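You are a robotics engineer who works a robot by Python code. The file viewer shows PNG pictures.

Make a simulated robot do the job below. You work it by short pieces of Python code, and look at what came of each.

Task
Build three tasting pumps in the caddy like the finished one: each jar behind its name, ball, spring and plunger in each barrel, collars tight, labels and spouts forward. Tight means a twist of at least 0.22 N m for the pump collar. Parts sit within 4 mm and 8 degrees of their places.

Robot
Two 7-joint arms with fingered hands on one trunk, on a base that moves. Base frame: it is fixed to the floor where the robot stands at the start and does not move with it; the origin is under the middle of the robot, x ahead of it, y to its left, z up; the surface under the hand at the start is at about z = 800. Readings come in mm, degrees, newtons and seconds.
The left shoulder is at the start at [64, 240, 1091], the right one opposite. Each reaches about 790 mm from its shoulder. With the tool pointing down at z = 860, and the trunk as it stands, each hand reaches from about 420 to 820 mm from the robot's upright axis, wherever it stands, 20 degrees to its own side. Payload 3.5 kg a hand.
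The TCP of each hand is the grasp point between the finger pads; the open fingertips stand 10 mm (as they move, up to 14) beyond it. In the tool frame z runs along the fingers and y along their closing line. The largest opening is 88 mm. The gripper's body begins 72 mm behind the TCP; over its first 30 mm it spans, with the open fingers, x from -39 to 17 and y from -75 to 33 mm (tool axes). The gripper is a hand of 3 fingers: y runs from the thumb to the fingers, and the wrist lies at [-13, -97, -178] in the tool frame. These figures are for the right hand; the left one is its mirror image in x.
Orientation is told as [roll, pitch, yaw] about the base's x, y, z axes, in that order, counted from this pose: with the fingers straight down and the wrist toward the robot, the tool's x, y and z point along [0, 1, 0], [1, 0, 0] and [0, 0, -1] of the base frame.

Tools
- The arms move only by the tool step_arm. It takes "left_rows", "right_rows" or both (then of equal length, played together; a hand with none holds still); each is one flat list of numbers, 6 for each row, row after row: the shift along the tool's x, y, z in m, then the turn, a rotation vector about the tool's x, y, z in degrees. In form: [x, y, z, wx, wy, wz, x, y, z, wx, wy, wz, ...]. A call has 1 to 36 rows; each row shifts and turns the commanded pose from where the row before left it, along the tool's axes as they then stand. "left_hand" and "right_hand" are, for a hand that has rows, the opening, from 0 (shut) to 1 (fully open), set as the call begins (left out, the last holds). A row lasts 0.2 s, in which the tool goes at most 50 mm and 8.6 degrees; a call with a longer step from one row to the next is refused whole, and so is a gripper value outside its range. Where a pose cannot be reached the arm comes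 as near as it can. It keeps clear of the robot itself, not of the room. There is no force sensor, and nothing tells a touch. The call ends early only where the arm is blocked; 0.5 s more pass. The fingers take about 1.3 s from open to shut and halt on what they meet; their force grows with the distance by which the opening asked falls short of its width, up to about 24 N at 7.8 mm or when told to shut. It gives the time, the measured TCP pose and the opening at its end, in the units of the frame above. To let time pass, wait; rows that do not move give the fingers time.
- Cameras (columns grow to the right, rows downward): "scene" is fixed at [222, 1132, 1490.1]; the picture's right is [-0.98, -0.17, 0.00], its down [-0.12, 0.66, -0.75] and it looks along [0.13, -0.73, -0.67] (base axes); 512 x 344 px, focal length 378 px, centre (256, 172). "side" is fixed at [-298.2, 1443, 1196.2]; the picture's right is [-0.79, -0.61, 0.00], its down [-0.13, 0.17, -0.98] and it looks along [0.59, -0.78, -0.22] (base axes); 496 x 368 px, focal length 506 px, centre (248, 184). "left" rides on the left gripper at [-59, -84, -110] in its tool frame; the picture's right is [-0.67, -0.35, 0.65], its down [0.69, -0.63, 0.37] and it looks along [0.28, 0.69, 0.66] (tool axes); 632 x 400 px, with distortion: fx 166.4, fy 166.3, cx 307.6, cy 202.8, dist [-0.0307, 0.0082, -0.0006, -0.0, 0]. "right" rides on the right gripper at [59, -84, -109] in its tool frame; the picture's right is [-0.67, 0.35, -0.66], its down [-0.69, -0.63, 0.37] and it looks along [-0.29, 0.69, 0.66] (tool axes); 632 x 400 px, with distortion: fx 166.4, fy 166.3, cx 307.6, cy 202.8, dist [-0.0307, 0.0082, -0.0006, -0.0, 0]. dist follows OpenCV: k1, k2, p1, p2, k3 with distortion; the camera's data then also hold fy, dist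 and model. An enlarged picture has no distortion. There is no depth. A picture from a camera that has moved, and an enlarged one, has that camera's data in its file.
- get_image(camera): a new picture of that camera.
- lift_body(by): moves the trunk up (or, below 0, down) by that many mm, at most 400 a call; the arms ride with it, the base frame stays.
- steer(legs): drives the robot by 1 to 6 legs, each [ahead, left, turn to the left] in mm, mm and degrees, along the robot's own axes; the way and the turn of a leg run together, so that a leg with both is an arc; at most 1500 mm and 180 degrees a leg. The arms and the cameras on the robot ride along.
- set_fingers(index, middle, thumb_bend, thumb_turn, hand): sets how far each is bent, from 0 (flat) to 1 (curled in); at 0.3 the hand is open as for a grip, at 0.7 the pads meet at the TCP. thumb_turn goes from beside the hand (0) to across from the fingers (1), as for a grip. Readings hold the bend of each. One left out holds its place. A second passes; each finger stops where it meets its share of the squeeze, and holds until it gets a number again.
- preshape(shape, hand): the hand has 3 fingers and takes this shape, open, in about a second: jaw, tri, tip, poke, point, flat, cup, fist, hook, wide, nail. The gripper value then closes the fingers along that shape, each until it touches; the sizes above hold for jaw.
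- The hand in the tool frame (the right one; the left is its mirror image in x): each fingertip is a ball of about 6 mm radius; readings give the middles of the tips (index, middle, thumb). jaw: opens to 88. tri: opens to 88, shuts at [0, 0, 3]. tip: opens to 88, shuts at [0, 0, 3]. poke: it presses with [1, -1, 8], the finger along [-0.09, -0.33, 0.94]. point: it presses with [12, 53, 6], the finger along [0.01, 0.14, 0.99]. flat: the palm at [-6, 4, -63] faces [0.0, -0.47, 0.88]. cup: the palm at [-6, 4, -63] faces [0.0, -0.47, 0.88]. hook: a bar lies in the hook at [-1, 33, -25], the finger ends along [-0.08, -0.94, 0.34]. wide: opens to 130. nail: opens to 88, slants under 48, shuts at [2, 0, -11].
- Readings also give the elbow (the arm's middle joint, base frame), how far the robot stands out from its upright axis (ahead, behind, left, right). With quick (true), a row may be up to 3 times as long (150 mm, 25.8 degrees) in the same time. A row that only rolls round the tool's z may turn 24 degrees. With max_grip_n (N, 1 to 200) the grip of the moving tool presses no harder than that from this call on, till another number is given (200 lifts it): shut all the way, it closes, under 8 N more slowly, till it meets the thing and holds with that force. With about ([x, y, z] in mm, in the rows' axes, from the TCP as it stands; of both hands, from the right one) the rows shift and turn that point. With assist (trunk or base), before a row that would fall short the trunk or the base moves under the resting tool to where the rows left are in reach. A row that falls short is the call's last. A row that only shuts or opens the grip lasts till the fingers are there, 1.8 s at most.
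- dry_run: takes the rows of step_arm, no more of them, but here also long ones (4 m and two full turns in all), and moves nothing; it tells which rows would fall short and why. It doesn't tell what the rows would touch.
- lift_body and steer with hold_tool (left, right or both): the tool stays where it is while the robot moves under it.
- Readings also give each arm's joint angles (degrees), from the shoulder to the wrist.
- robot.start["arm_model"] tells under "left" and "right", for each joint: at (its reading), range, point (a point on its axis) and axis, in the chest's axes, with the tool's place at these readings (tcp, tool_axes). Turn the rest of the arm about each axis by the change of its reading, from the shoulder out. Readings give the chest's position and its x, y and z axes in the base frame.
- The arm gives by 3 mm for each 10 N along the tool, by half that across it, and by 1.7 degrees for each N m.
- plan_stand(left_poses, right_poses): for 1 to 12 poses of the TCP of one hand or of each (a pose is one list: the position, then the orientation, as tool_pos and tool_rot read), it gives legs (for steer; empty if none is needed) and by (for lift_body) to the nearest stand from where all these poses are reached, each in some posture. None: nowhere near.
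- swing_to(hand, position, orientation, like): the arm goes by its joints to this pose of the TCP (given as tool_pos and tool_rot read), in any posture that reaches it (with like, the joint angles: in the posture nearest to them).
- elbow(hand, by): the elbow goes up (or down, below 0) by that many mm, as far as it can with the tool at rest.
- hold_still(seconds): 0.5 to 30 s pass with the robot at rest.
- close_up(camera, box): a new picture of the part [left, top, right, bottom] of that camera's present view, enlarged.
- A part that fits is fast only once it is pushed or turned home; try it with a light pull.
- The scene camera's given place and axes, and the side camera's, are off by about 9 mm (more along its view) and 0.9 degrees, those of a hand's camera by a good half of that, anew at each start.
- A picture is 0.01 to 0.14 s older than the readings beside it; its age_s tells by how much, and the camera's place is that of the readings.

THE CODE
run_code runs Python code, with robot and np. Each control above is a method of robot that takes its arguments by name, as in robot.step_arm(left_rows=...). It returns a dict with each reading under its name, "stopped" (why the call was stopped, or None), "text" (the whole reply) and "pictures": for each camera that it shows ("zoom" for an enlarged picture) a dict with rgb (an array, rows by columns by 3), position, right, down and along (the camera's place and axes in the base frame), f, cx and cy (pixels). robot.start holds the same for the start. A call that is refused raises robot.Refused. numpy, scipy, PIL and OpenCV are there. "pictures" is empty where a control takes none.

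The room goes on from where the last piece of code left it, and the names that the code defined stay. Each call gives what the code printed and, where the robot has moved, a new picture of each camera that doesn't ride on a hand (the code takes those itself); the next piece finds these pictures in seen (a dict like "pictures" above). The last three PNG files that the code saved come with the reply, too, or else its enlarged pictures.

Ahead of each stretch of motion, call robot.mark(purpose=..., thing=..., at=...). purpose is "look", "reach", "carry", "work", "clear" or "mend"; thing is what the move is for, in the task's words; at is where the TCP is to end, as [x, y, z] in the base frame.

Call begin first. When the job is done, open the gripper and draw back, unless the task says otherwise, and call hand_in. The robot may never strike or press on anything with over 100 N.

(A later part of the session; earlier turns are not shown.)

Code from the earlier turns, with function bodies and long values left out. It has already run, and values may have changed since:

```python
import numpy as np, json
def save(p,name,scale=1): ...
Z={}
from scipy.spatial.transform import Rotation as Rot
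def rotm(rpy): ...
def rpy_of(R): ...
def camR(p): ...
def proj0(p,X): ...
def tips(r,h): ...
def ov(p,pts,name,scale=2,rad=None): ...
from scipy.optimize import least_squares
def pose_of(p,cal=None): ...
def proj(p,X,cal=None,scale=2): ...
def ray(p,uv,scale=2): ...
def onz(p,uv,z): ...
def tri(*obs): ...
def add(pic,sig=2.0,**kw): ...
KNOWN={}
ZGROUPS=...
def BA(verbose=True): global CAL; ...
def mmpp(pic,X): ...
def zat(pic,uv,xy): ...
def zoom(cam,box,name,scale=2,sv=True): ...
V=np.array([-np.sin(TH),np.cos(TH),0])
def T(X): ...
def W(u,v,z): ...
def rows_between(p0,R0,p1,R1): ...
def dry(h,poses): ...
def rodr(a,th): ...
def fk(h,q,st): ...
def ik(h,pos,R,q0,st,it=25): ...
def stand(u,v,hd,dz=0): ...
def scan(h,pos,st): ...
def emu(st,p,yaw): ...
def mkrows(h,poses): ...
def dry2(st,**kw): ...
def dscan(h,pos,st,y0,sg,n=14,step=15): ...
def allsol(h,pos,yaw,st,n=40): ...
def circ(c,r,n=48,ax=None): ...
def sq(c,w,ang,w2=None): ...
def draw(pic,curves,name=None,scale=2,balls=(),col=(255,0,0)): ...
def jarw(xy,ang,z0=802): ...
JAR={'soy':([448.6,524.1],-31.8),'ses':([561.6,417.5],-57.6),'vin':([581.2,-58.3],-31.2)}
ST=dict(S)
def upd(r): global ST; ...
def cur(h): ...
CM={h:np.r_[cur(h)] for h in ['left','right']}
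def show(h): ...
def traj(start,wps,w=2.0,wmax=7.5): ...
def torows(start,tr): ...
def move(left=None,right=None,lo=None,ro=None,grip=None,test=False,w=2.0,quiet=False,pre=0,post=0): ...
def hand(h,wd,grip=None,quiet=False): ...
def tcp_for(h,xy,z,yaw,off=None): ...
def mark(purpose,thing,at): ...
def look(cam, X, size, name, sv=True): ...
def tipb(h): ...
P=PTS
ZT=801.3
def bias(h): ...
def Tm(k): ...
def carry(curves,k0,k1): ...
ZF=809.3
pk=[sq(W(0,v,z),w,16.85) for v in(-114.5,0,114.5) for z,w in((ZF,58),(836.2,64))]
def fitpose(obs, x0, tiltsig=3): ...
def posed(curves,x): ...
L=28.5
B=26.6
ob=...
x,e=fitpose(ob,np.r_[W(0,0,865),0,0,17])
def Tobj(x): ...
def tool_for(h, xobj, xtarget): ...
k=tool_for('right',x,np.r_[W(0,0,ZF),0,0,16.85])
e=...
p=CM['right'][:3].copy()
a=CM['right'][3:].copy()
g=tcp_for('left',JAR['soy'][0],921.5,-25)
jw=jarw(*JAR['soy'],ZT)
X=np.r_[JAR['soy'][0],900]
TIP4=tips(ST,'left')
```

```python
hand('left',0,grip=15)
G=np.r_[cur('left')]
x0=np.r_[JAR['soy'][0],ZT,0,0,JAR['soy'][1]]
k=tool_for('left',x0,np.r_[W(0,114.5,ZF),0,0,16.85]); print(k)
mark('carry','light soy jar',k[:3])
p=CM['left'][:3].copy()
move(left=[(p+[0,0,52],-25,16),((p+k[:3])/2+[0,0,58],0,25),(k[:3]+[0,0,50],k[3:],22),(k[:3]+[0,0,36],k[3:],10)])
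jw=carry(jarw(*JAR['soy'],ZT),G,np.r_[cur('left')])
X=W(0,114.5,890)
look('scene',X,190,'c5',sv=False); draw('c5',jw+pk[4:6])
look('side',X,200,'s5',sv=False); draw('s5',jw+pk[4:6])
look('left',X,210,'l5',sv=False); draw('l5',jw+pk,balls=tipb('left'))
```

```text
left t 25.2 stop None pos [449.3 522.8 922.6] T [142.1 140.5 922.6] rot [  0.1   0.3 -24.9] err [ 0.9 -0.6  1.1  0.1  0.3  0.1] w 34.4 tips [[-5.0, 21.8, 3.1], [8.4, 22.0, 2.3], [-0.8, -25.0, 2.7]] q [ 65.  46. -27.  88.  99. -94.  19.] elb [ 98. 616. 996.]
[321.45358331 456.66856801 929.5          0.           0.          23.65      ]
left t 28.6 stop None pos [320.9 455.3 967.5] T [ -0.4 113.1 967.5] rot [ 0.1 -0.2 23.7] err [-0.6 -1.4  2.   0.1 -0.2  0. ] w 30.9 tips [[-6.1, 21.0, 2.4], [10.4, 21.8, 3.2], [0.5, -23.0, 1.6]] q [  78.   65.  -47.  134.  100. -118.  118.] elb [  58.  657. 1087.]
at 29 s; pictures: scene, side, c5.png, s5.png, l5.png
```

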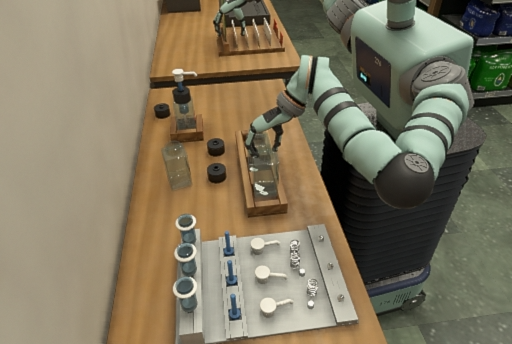

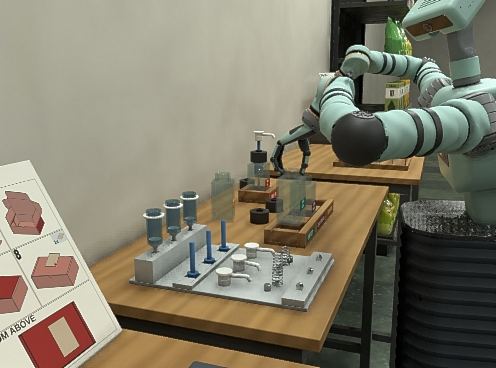

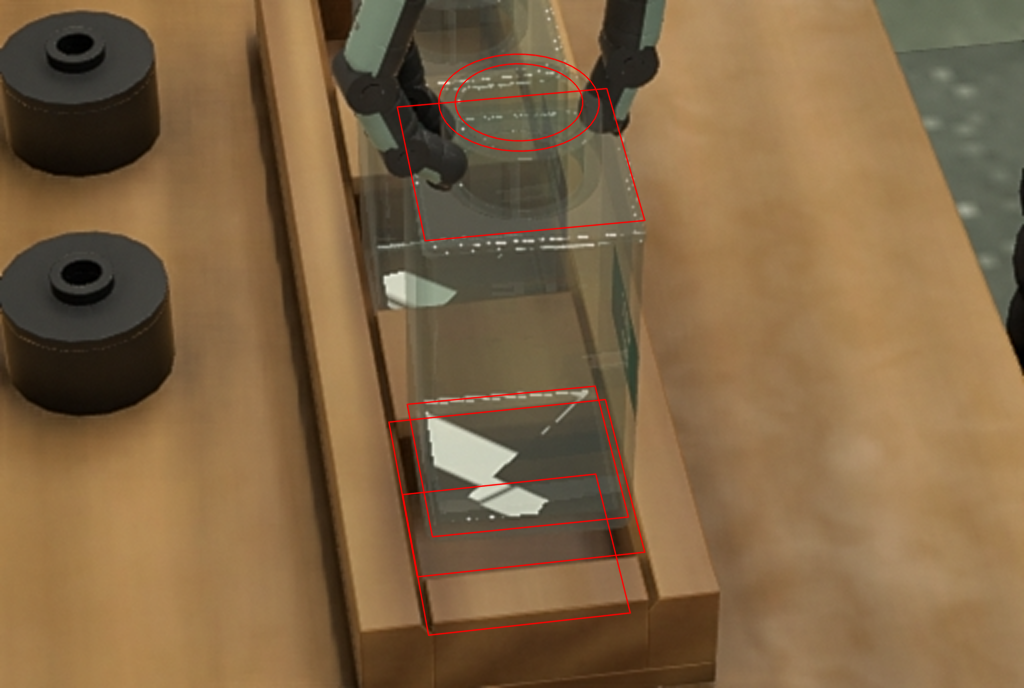

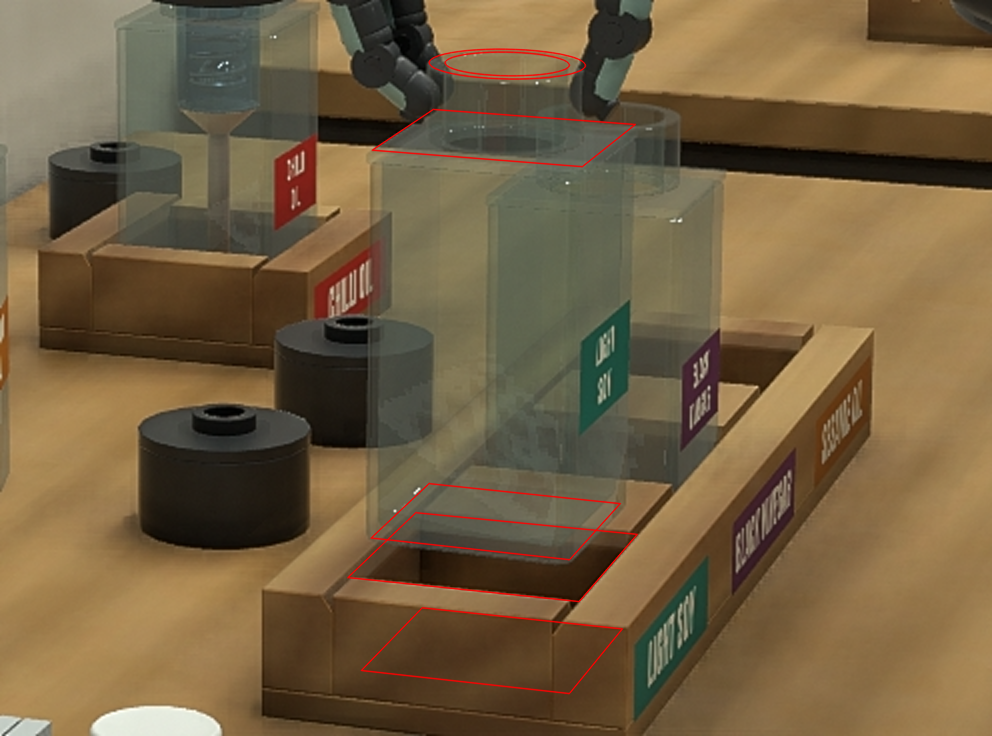

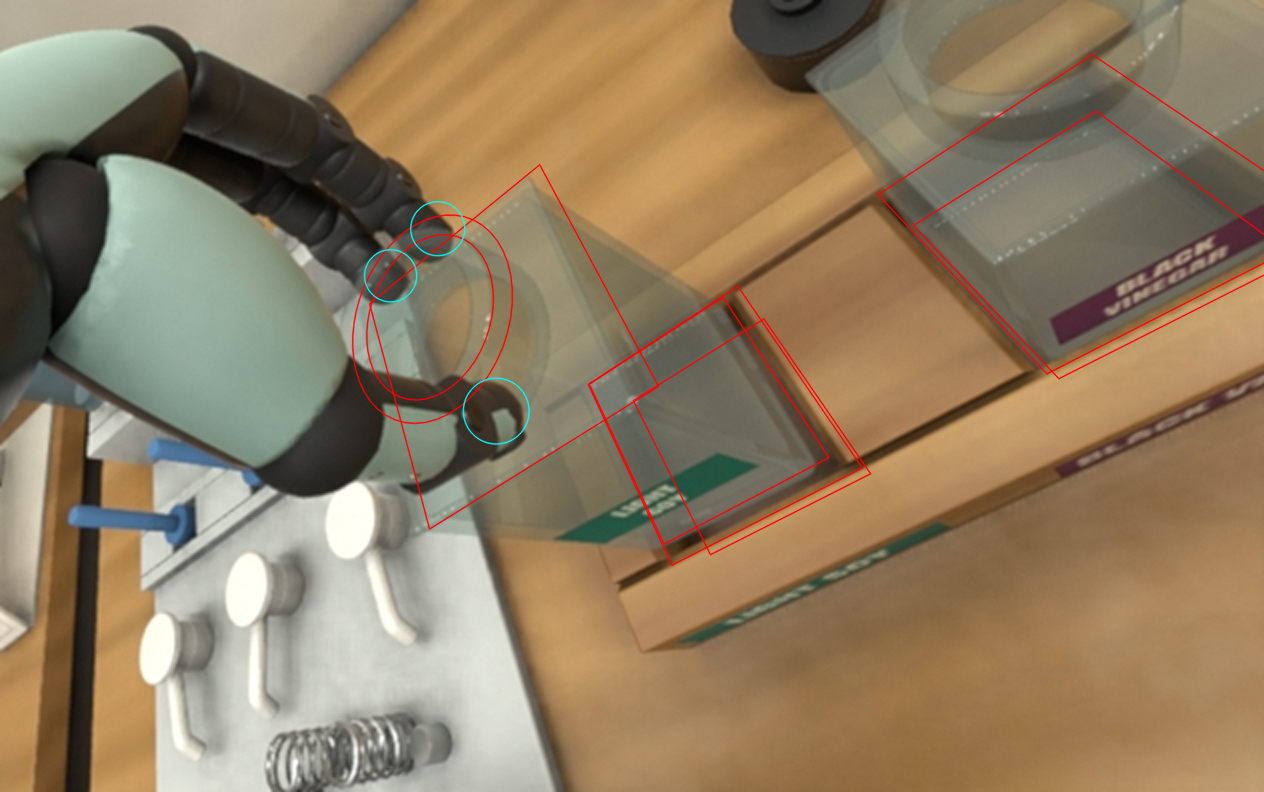

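```python
ob=[('c5',[L,-L,107],(397,117),4),('c5',[L,L,107],(423,252),3),('c5',[-L,L,107],(645,231),3),
('s5',[L,L,107],(366,154),2),('s5',[-L,-L,107],(634,127),3),('s5',[B,B,1],(366,537),3),('s5',[-B,B,1],(567,563),4),
('l5',[L,-L,107],(528,180),3),('l5',[-L,-L,107],(637,399),4),('l5',[-L,L,107],(411,531),3),('l5',[-B,-B,1],(823,463),5),('l5',[-B,B,1],(650,549),5)]
x,e=fitpose(ob,np.r_[W(0,114,845),0,0,17]); print(T(x[:3]),x[3:].round(1)); print(e.T)
jw=posed(jarw([0,0],0,0),x)
for k in['c5','s5','l5']: draw(k,jw)
def inhand(h,X): p,a=cur(h); return (rotm(a).T@(np.array(X)-p)).round(1)
print(inhand('left',posed([np.array([[0,0,117.]])],x)[0][0]))
```

```text
[ -1.  118.3 846.1] [ 0.  -0.  15.9]
[[ 0.6  0.2 -0.1 -0.5 -0.9  1.9 -1.   0.1  0.   0.5 -2.6  0.3]
 [-0.2 -0.3  0.2  0.   0.   0.6 -1.  -1.5  0.2  1.2  0.6 -0.6]]
[ 5.2 -0.1  4.4]
at 29 s; pictures: c5.png, s5.png, l5.png
```

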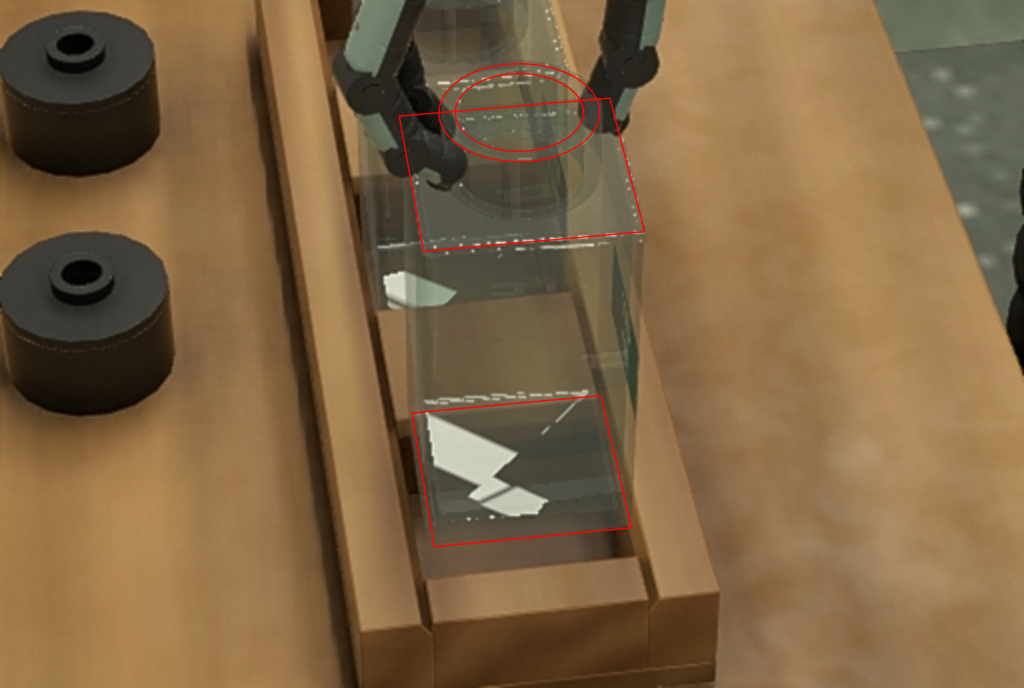

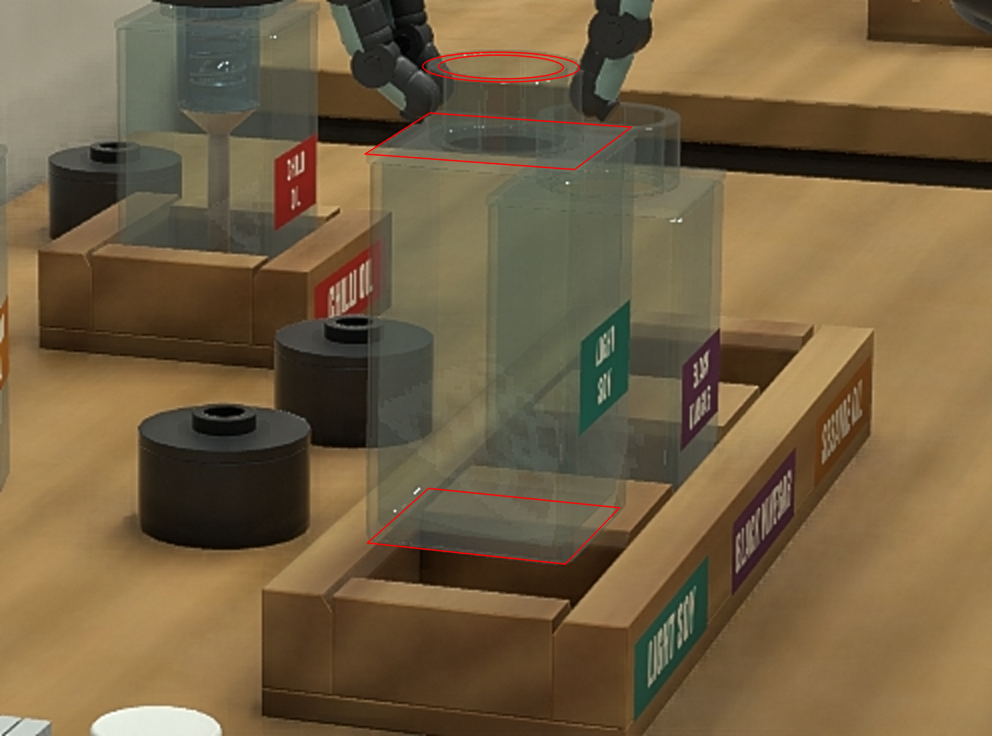

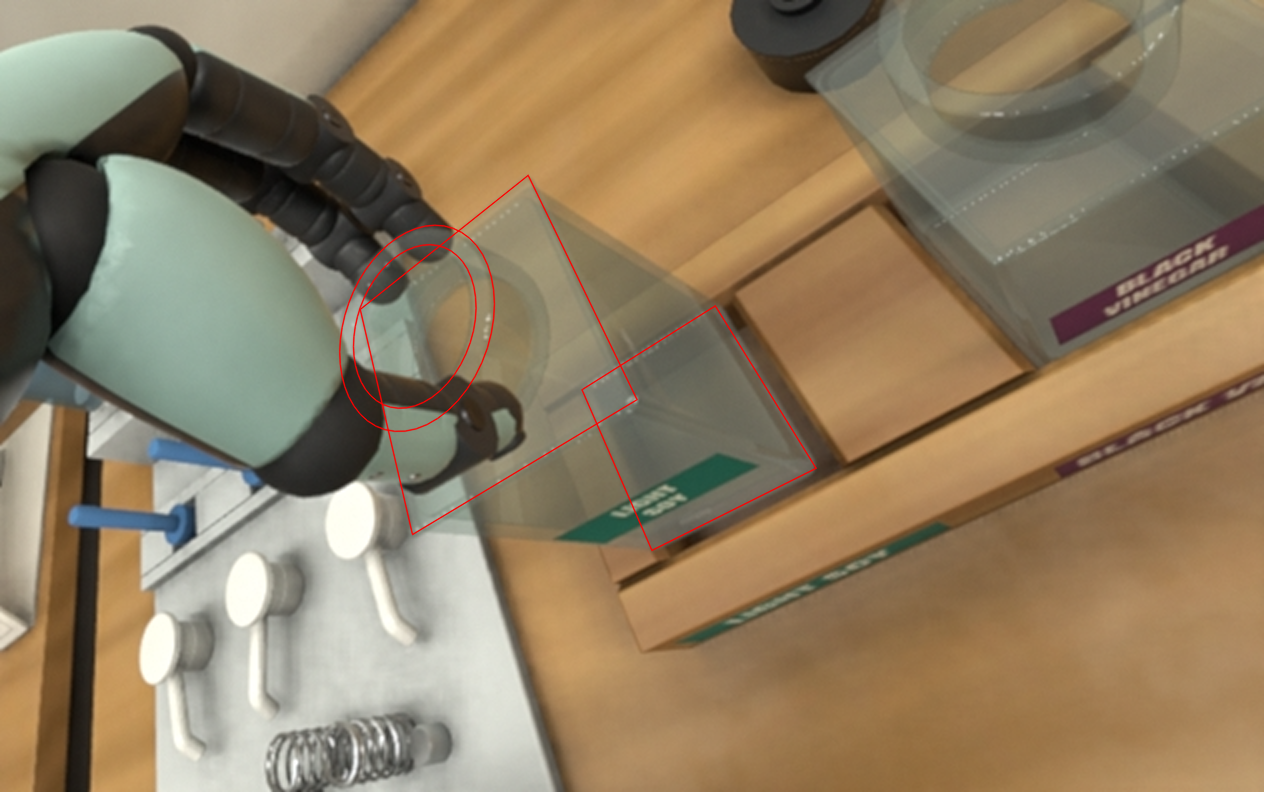

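```python
for kk,uv in dict(cB=(645,651),h0=(349,519),h1=(247,589),h2=(159,649),p2=(75,517),p1=(155,450)).items(): print(kk,(proj(Z['l5'],P[kk])[0]-uv).round(1),round(mmpp('l5',P[kk]),2))
k=tool_for('left',x,np.r_[W(0,114.7,ZF),0,0,16.85]); print(k)
move(left=[(k[:3]+[0,0,32],k[3:],6,2),(k[:3]+[0,0,20],k[3:],6),(k[:3],k[3:],8)],w=1.5)
jw=jarw(W(0,114.5,0),16.85,ZF)
look('side',W(0,114,880),190,'s5',sv=False); draw('s5',jw+pk[4:6])
look('scene',W(0,114,880),190,'c5',sv=False); draw('c5',jw+pk[4:6],balls=tipb('left'))
```

```text
cB [ 5.5 -0.8] 0.3
h0 [ 1.9 -1.1] 0.44
h1 [-0.3 -2.1] 0.48
h2 [-0.9 -3. ] 0.52
p2 [ 0.1 -3.9] 0.53
p1 [-0.4 -3.9] 0.49
[323.60959871 453.53191014 928.68933086   0.00302996   0.02405183  24.60245014]
left t 31.2 stop stopped in row 8 (left hand): the arm was blocked; the commanded pose is now the measured one pos [322.4 457.8 951.8] T [  1.8 115.1 951.8] rot [ 0.2 -0.6 25. ] err [-1.2  4.3 23.1  0.2 -0.6  0.4] w 31.7 tips [[-4.9, 19.1, 2.5], [9.6, 21.6, 3.6], [0.6, -23.6, 2.1]] q [  76.   64.  -49.  133.   95. -117.  119.] elb [  63.  651. 1075.]
clock: 31.2
left_tool_pos: [322.4, 457.8, 951.8]
left_tool_rot: [0.2, -0.6, 25.0]
left_width: 31.7
left_shape: jaw
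left_bend: [0.59, 0.55, 0.55, 1.0]
left_fingertips: [[-4.9, 19.1, 2.5], [9.6, 21.6, 3.6], [0.6, -23.6, 2.1]]
left_joint angles: [75.8, 64.3, -48.9, 133.2, 95.2, -117.3, 118.9]
left_elbow: [63.1, 651.3, 1074.9]
right_tool_pos: [497.9, -27.0, 1050.1]
right_tool_rot: [0.2, -0.1, 5.1]
right_width: 62.8
right_shape: jaw
right_bend: [0.42, 0.42, 0.41, 0.99]
right_fingertips: [[5.5, 35.5, 4.2], [-8.7, 35.3, 4.3], [0.2, -37.7, 2.8]]
right_joint angles: [137.9, 113.0, -106.8, 133.1, -128.7, 94.2, -141.7]
right_elbow: [277.3, -307.1, 1194.5]
left joints allow a turn about the tool's z of: [130.0, -40.0]
trunk travel left (down, up): [-173.0, 281.0]
robot x, y, heading: [-38.8, 121.0, 24.6]
stands out: [523.0, 256.0, 511.0, 595.0]
chest position: [-10.9, 135.5, 1092.3]
chest axes: [[0.8905, 0.4031, -0.2108], [-0.4123, 0.911, 0.0003], [0.1921, 0.0866, 0.9775]]
stopped in row 8 (left hand): the arm was blocked; the commanded pose is now the measured one
Traceback (most recent call last):
  File "code35", line 4, in <module>
    move(left=[(k[:3]+[0,0,32],k[3:],6,2),(k[:3]+[0,0,20],k[3:],6),(k[:3],k[3:],8)],w=1.5)
    ~~~~^^^^^^^^^^^^^^^^^^^^^^^^^^^^^^^^^^^^^^^^^^^^^^^^^^^^^^^^^^^^^^^^^^^^^^^^^^^^^^^^^^
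  File "code23", line 49, in move
    if r['stopped']: print(r['text']); raise RuntimeError('stopped')
                                       ^^^^^^^^^^^^^^^^^^^^^^^^^^^^^
RuntimeError: stopped
at 31 s; pictures: scene, side
```

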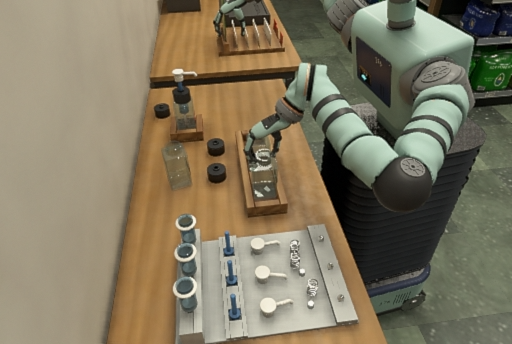

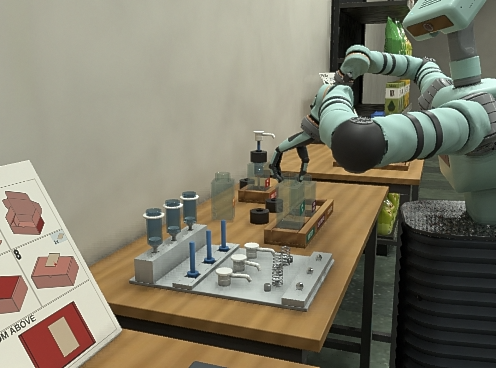

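```python
CM['left']=np.r_[cur('left')]
X=W(0,114.5,880)
look('scene',X,170,'c6'); look('side',X,170,'s6'); look('left',X,210,'l6')
```

```text
at 31 s; pictures: c6.png, s6.png, l6.png
```

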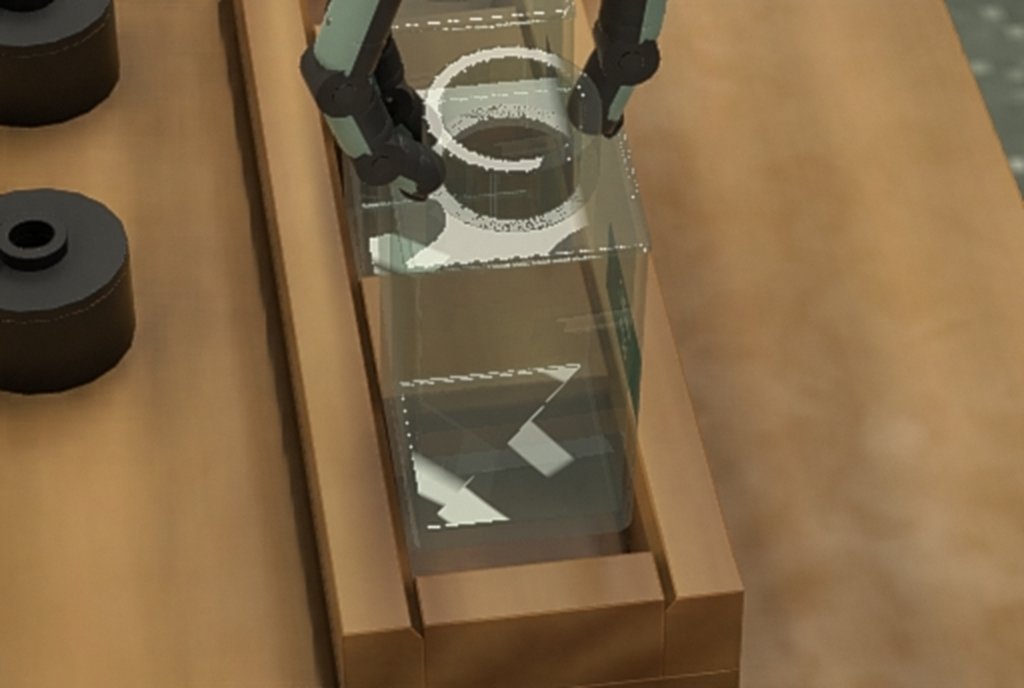

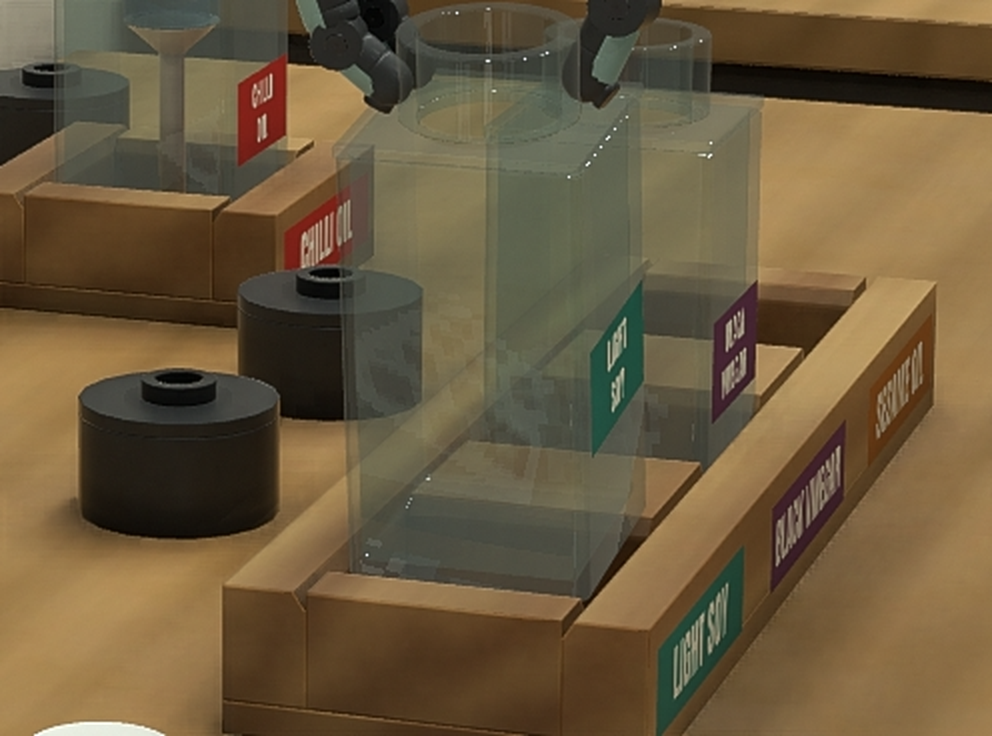

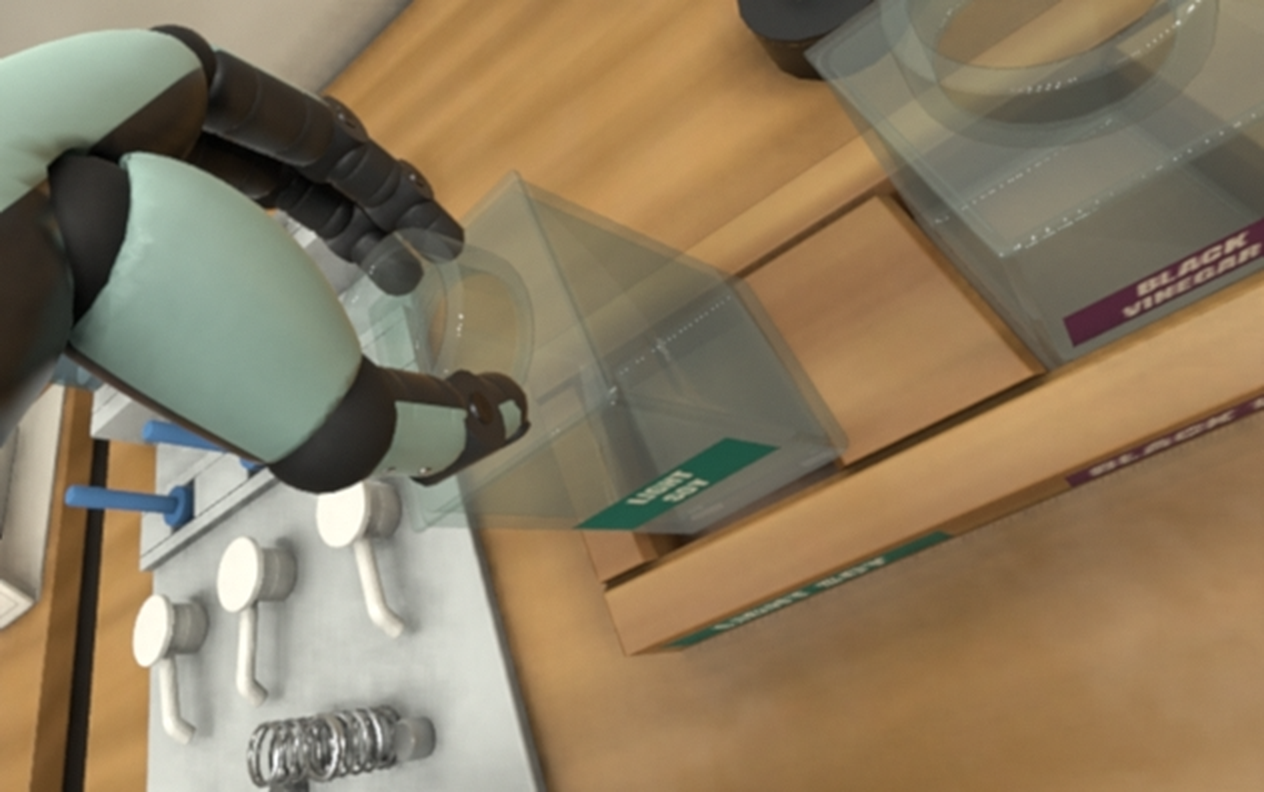

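```python
B=27
ob=[('c6',[B,B,1],(414,553),4),('c6',[-B,B,1],(632,527),3),('c6',[-L,L,107],(651,247),3),('c6',[0,0,127],(508,107),3),
('s6',[L,L,107],(333,150),2),('s6',[-L,L,107],(572,172),4),('s6',[-L,-L,107],(638,98),4),('s6',[0,0,127],(488,30),3),('s6',[B,B,1],(350,578),4),('s6',[-B,B,1],(587,600),4),('s6',[-B,-B,1],(648,512),4),
('l6',[L,-L,107],(515,170),3),('l6',[-L,-L,107],(611,396),4),('l6',[-L,L,107],(412,529),3),('l6',[B,-B,1],(738,277),4),('l6',[-B,-B,1],(848,443),4),('l6',[-B,B,1],(694,535),4)]
x,e=fitpose(ob,np.r_[W(0,114,835),0,0,17],tiltsig=20); print(T(x[:3]),x[3:].round(1)); print(e.T)
jw=posed(jarw([0,0],0,0),x); cad=[sq(W(0,0,836.2),99.6,16.85,329.6)]
for k in['c6','s6','l6']: draw(k,jw+cad)
print(inhand('left',posed([np.array([[0,0,117.]])],x)[0][0]))
```

```text
[  0.5 107.4 834. ] [-6.9  0.5 16.8]
[[ 1.  -0.8 -0.1  1.  -0.8  1.1  0.2 -1.2  1.9 -1.  -1.9  0.2  0.5  1.7  1.1 -0.7 -1.5]
 [-0.5 -0.1 -0.4  1.5  0.  -1.5 -3.2  1.4 -0.1 -0.3 -1.1  0.5 -0.1  0.3  2.   0.8 -1.2]]
[6.2 0.7 1.6]
at 31 s; pictures: c6.png, s6.png, l6.png
```

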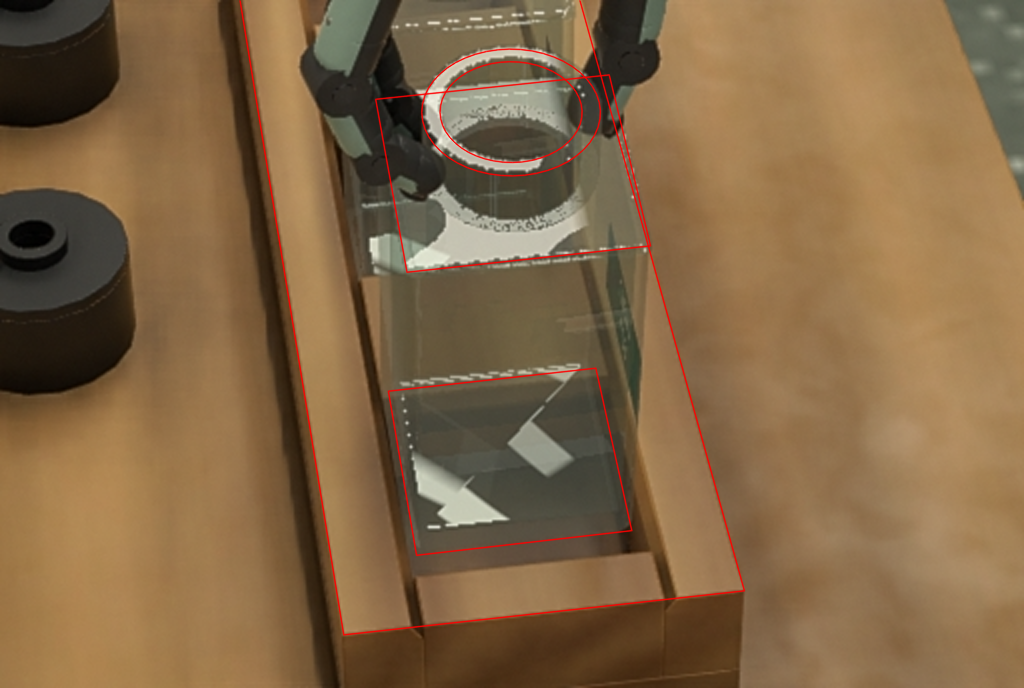

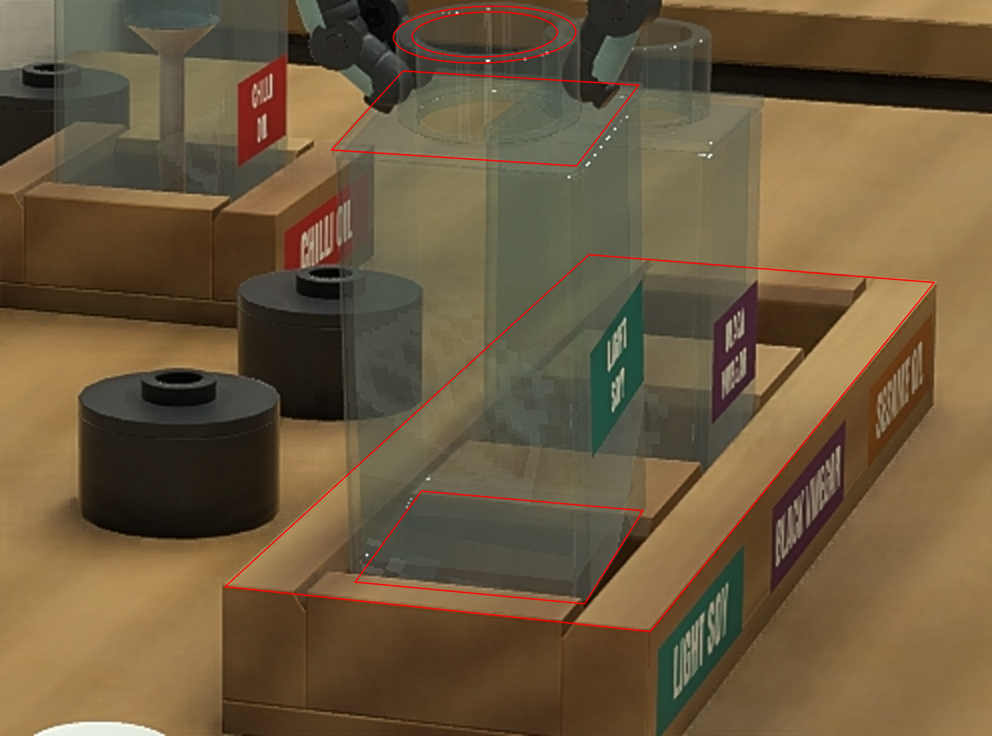

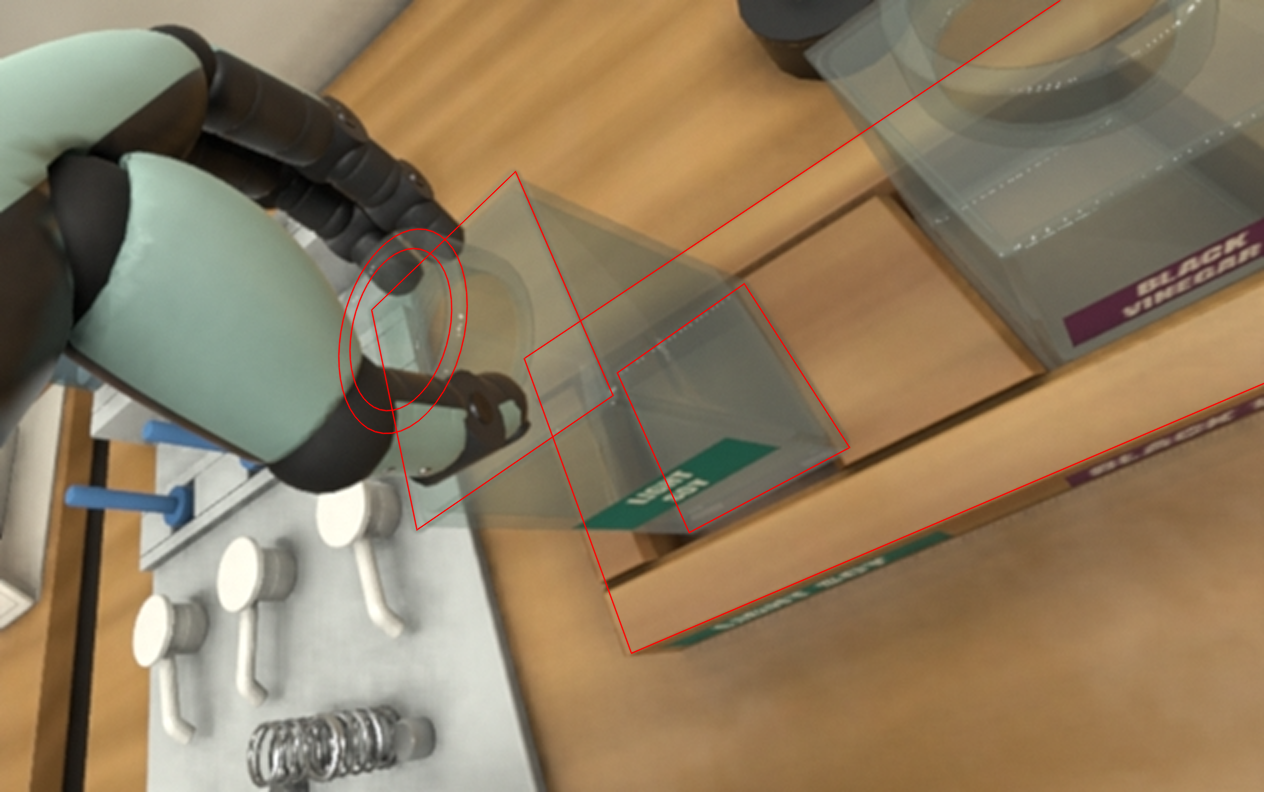

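```python
x0=np.r_[JAR['soy'][0],ZT,0,0,JAR['soy'][1]]; M0=np.linalg.inv(Tobj(x0))
for a,b in [((346,493),(598,548)),((512,476),(706,469)),((511,565),(711,520)),((351,583),(606,601))]:
    X,e=tri(('s_jars',a),('c_jars',b)); print((M0@np.r_[X,1])[:3].round(1),e)
```

```text
[-29.2  24.5  60.8] [0.0, 0.0]
[-30.2 -23.1  60.5] [0.3, 0.3]
[-28.6 -23.8  34.6] [0.3, 0.3]
[-28.1  23.3  34.6] [0.1, 0.1]
at 31 s; pictures: none, as the robot has not moved
```

```python
LX=-28.7; TL,TR,BR,BL=[LX,23.7,60.7],[LX,-23.7,60.7],[LX,-23.7,34.6],[LX,23.7,34.6]
ob5=[('c5',[L,L,107],(423,252),4),('c5',[-L,L,107],(645,231),4),('s5x',[L,L,107],(366,154),2),
('l5',[L,-L,107],(528,180),3),('l5',[-L,L,107],(411,531),3),
('l5',TR,(720,452),2),('l5',BR,(757,466),2),('l5',BL,(615,542),2),('l5',TL,(555,538),2)]
ob5=[o for o in ob5 if o[0]=='l5']
print(Z['s5']['cx'],Z['s5']['cy'],Z['c5']['cx'])
ob5+=[('c5',[L,L,107],(423,252),4),('c5',[-L,L,107],(645,231),4),('s5',[L,L,107],(366,154),2),('s5',TL,(581,344),2),('s5',TR,(630,300),2),('s5',BR,(627,388),2),('s5',BL,(580,434),2)]
x5,e=fitpose(ob5,np.r_[W(0,114,845),0,0,17],tiltsig=20); print(T(x5[:3]),x5[3:].round(1)); print(e.T)
ob6=[o for o in ob if o[1][2]>50]+[('l6',TR,(732,438),2),('l6',BR,(778,449),2),('l6',BL,(640,528),2),('l6',TL,(576,526),2),('s6',TL,(590,335),2),('s6',TR,(643,280),2),('s6',BR,(643,387),2),('s6',BL,(593,455),2)]
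x6,e=fitpose(ob6,np.r_[W(0,114,845),0,0,17],tiltsig=20); print(T(x6[:3]),x6[3:].round(1)); print(e.T)
```

```text
61.8 96.4 218.2
[ -1.8 116.7 846.2] [-0.9  0.1 15.1]
[[ 0.4  0.4  0.4  4.  -2.7  0.1  0.3  0.1 -0.1 -1.1 -1.  -0.1 -1.1]
 [-1.1  1.8  0.1 -0.1  1.   0.5 -0.1  0.7  0.7 -2.3 -2.2  0.1  0.5]]
[ -0.1 106.6 834. ] [-6.9  0.7 16.4]
[[-0.3  1.1 -0.1  1.3  0.8 -0.7  1.5  1.3  2.2 -1.8  3.  -2.3 -1.1 -0.4 -0.7  0.7 -0.3]
 [-0.9  0.9 -0.1 -1.7 -3.4  1.3  0.2  0.1 -0.  -0.5 -0.4  0.6  0.3  8.2 -0.9 -2.6  1.5]]
at 31 s; pictures: none, as the robot has not moved
```

```python
mark('mend','light soy jar',CM['left'][:3]+[0,0,12])
move(left=[(CM['left'][:3]+[0,0,12]-2*V,[0,0,25],6)],w=1)
X=W(0,114.5,885)
look('scene',X,170,'c7'); look('side',X,170,'s7'); look('left',X,210,'l7')
```

```text
left t 32.3 stop None pos [323.3 454.7 963.8] T [  1.7 111.9 963.8] rot [-0.2  0.2 24.9] err [ 0.3 -1.2  0.  -0.2  0.2 -0.1] w 31.0 tips [[-4.9, 19.1, 2.5], [9.6, 21.6, 3.6], [0.1, -22.9, 1.9]] q [  78.   65.  -49.  133.   99. -118.  119.] elb [  64.  653. 1087.]
at 32 s; pictures: scene, side, c7.png, s7.png, l7.png
```

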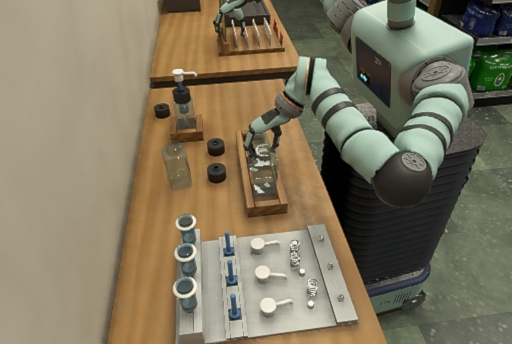

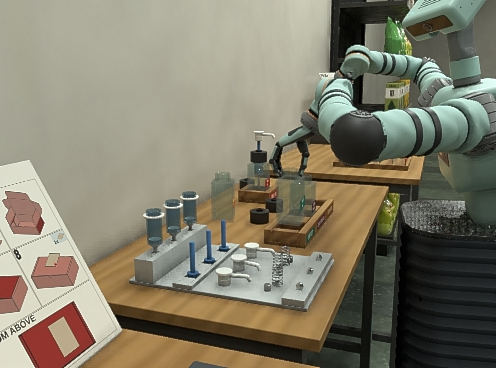

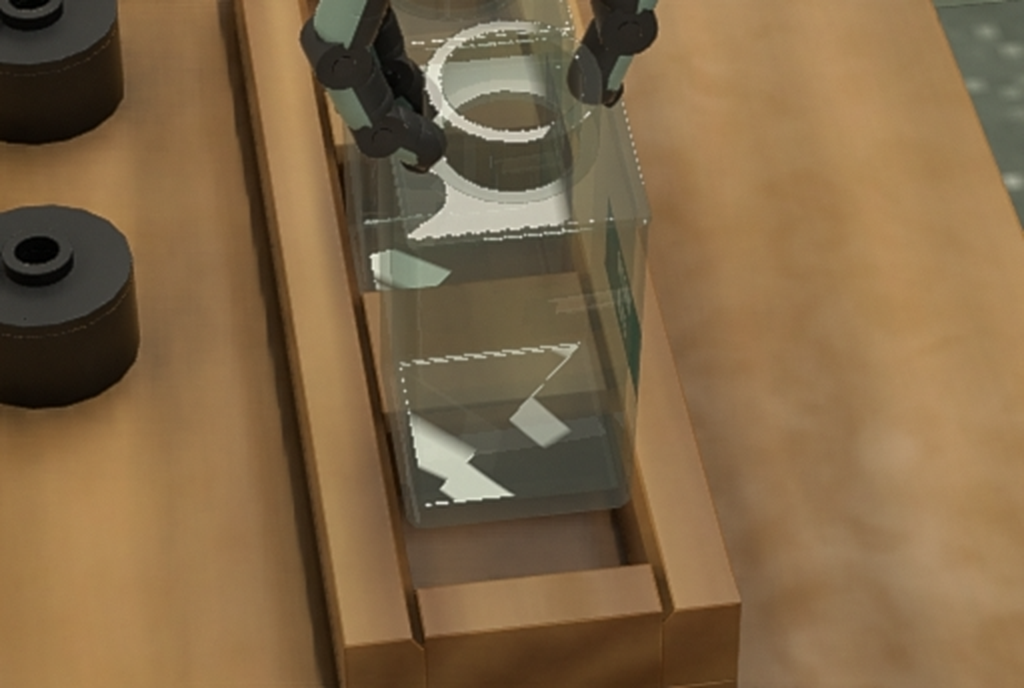

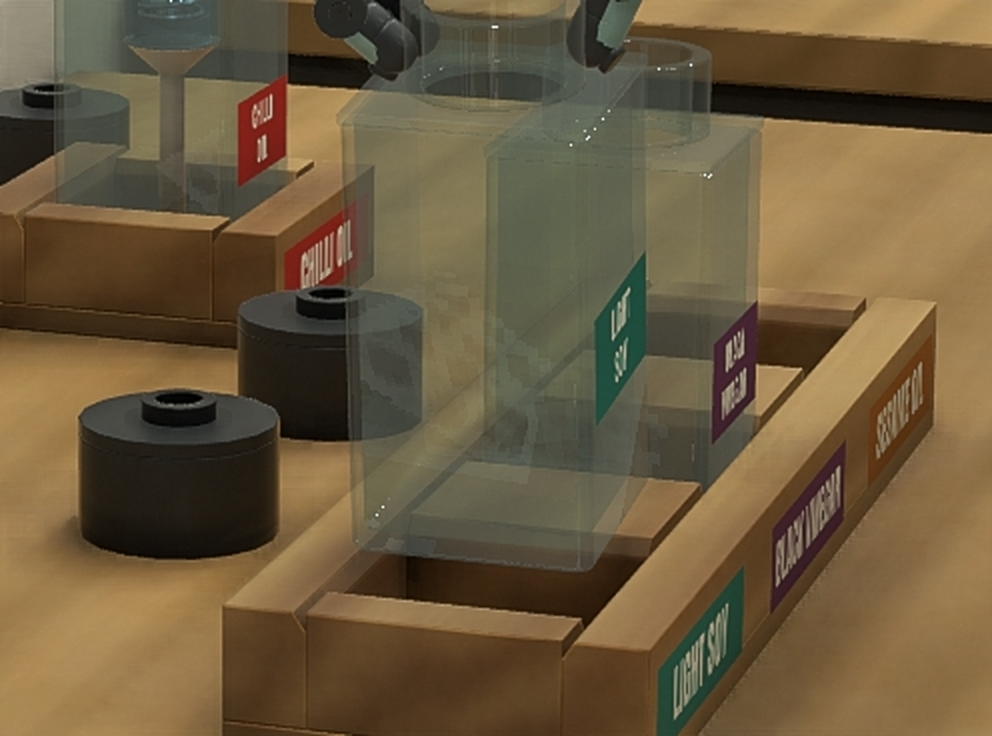

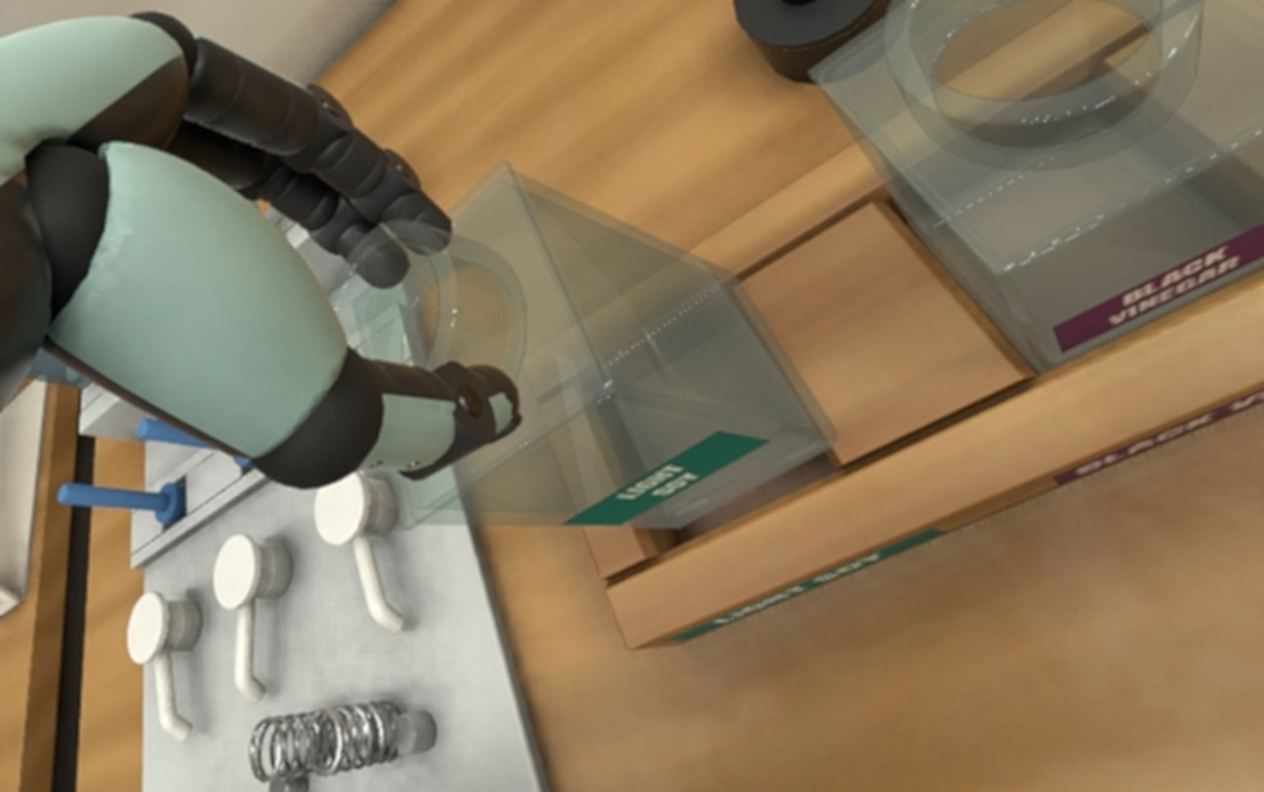

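```python
add('c_caddy',d1=(669,404),d2=(522,421),d3=(507,340),d4=(650,326))
add('s_caddy',d1=(557,397),d2=(308,374),d3=(368,317),d4=(607,339))
add('l_caddy',d1=(545,571),d2=(417,481),d3=(473,397),d4=(615,477))
add('l5',3,cB=(645,651),d1=(848,462),d2=(735,297),d3=(877,205),d4=(1024,371),h0=(349,519),h1=(247,589),h2=(159,649),p2=(75,517),p1=(155,450))
add('l6',3,cB=(626,654),d1=(843,466),d3=(878,194),d4=(1038,374),h1=(239,574),h2=(152,631),p2=(72,496),p1=(148,432))
add('l7',3,cB=(630,648),d1=(838,466),d3=(873,201),d4=(1027,377),h1=(236,571),h2=(146,628),p2=(63,493),p1=(143,429))
add('c6',cA=(343,636),cB=(743,591)); add('s6',cA=(222,587),cB=(650,630),cC=(936,283),kA=(331,275),kB=(178,379))
for t,xx in zip('imt',TIP4): KNOWN['L4'+t]=(xx,0.7)
add('l4',3,L4i=(532,231),L4m=(492,270),sn=(550,365))
add('c_caddy',sn=(219,374)); add('s_jars',sn=(392,226)); add('l_tips',sn=(701,446)); add('c_jars',sn=(569,312))
ZGROUPS[5]+=['d1','d2','d3','d4']
BA(verbose=False)
CC=np.mean([P[k] for k in ['cA','cB','cC','cD']],0); print(CC); CC[2]=0
for k in ['d1','d2','d3','d4','cA','cB','cC','cD','cAb','sn']: print(k,T(P[k]))
ob7=[('c7',[B,B,1],(412,528),3),('c7',[-B,B,1],(629,504),3),('c7',[-L,L,107],(650,219),3),('c7',[0,0,127],(511,81),3),
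('s7',[L,L,107],(337,119),2),('s7',[B,B,1],(355,548),3),('s7',[-B,B,1],(592,569),3),('s7',TL,(595,317),2),('s7',TR,(646,254),2),('s7',BL,(597,424),2),
('l7',[L,-L,107],(507,161),3),('l7',[-L,L,107],(401,525),3),('l7',[B,-B,1],(731,271),4),('l7',[-B,-B,1],(837,441),4),('l7',[-B,B,1],(676,528),4),
('l7',TR,(720,431),2),('l7',BR,(769,441),2),('l7',BL,(622,525),2),('l7',TL,(565,523),2)]
x7,e=fitpose(ob7,np.r_[W(0,114,845),0,0,17],tiltsig=20); print(T(x7[:3]),x7[3:].round(1)); print(e.T)
jw=posed(jarw([0,0],0,0)+[np.array([TL,TR,BR,BL,TL])],x7)
for k in['c7','s7','l7']: draw(k,jw)
```

```text
cost 154.8231946203541 426 159
scene [ -0.39   0.91 -18.03   0.97   0.09   1.14] [1.66 1.44 2.63 0.09 0.1  0.11]
side [ 3.4  -1.   -2.41 -0.01  0.16  0.23] [1.78 1.49 3.56 0.06 0.07 0.11]
left [ 2.21  1.4  -3.92 -0.22  0.12  0.01] [0.63 0.54 0.69 0.1  0.1  0.08]
right [-0.42 -7.54 -6.93 -0.37 -0.27 -0.53] [0.79 0.93 1.   0.21 0.2  0.15]
[('l_caddy', 'cD', array([-5.5,  0.3])), ('l_caddy', 'd2', array([-3.4,  0.4])), ('s_vin', 'v1', array([3.5, 0.5])), ('c1', 'R1t', array([0. , 4.5])), ('s1', 'R1i', array([ -0.7, -81. ])), ('s1', 'R1t', array([ -1.3, -81.1])), ('l5', 'd4', array([ 6.6, -0.3])), ('l6', 'd4', array([-4.9, -0.7]))]
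[352.38358284 347.6782326  836.81692042]
d1 [-29.6  82.8 837. ]
d2 [ 29.6  83.2 836.8]
d3 [ 29.8  32.5 836.8]
d4 [-29.7  32.7 836.9]
cA [ 49.9 165.6 836.7]
cB [-49.8 164.8 836.9]
cC [ -49.9 -165.5  836.9]
cD [  49.8 -164.9  836.8]
cAb [ 49.8 165.6 801.7]
sn [142.3 142.2 928. ]
[  0.2 105.7 845.8] [-6.2  0.7 17.4]
[[ 2.3 -0.1 -0.3 -0.5  0.1  2.1 -1.4 -0.9 -1.7 -0.7  0.4  2.5 -0.1 -0.4  0.  -0.4  1.8  0.4 -1.3]
 [-0.6 -0.9 -1.6  0.2 -1.   0.2 -0.2  1.3 -1.7  1.6  0.8  1.   1.9 -0.1 -0.4 -0.1  0.2  0.2  0.3]]
at 32 s; pictures: c7.png, s7.png, l7.png
```

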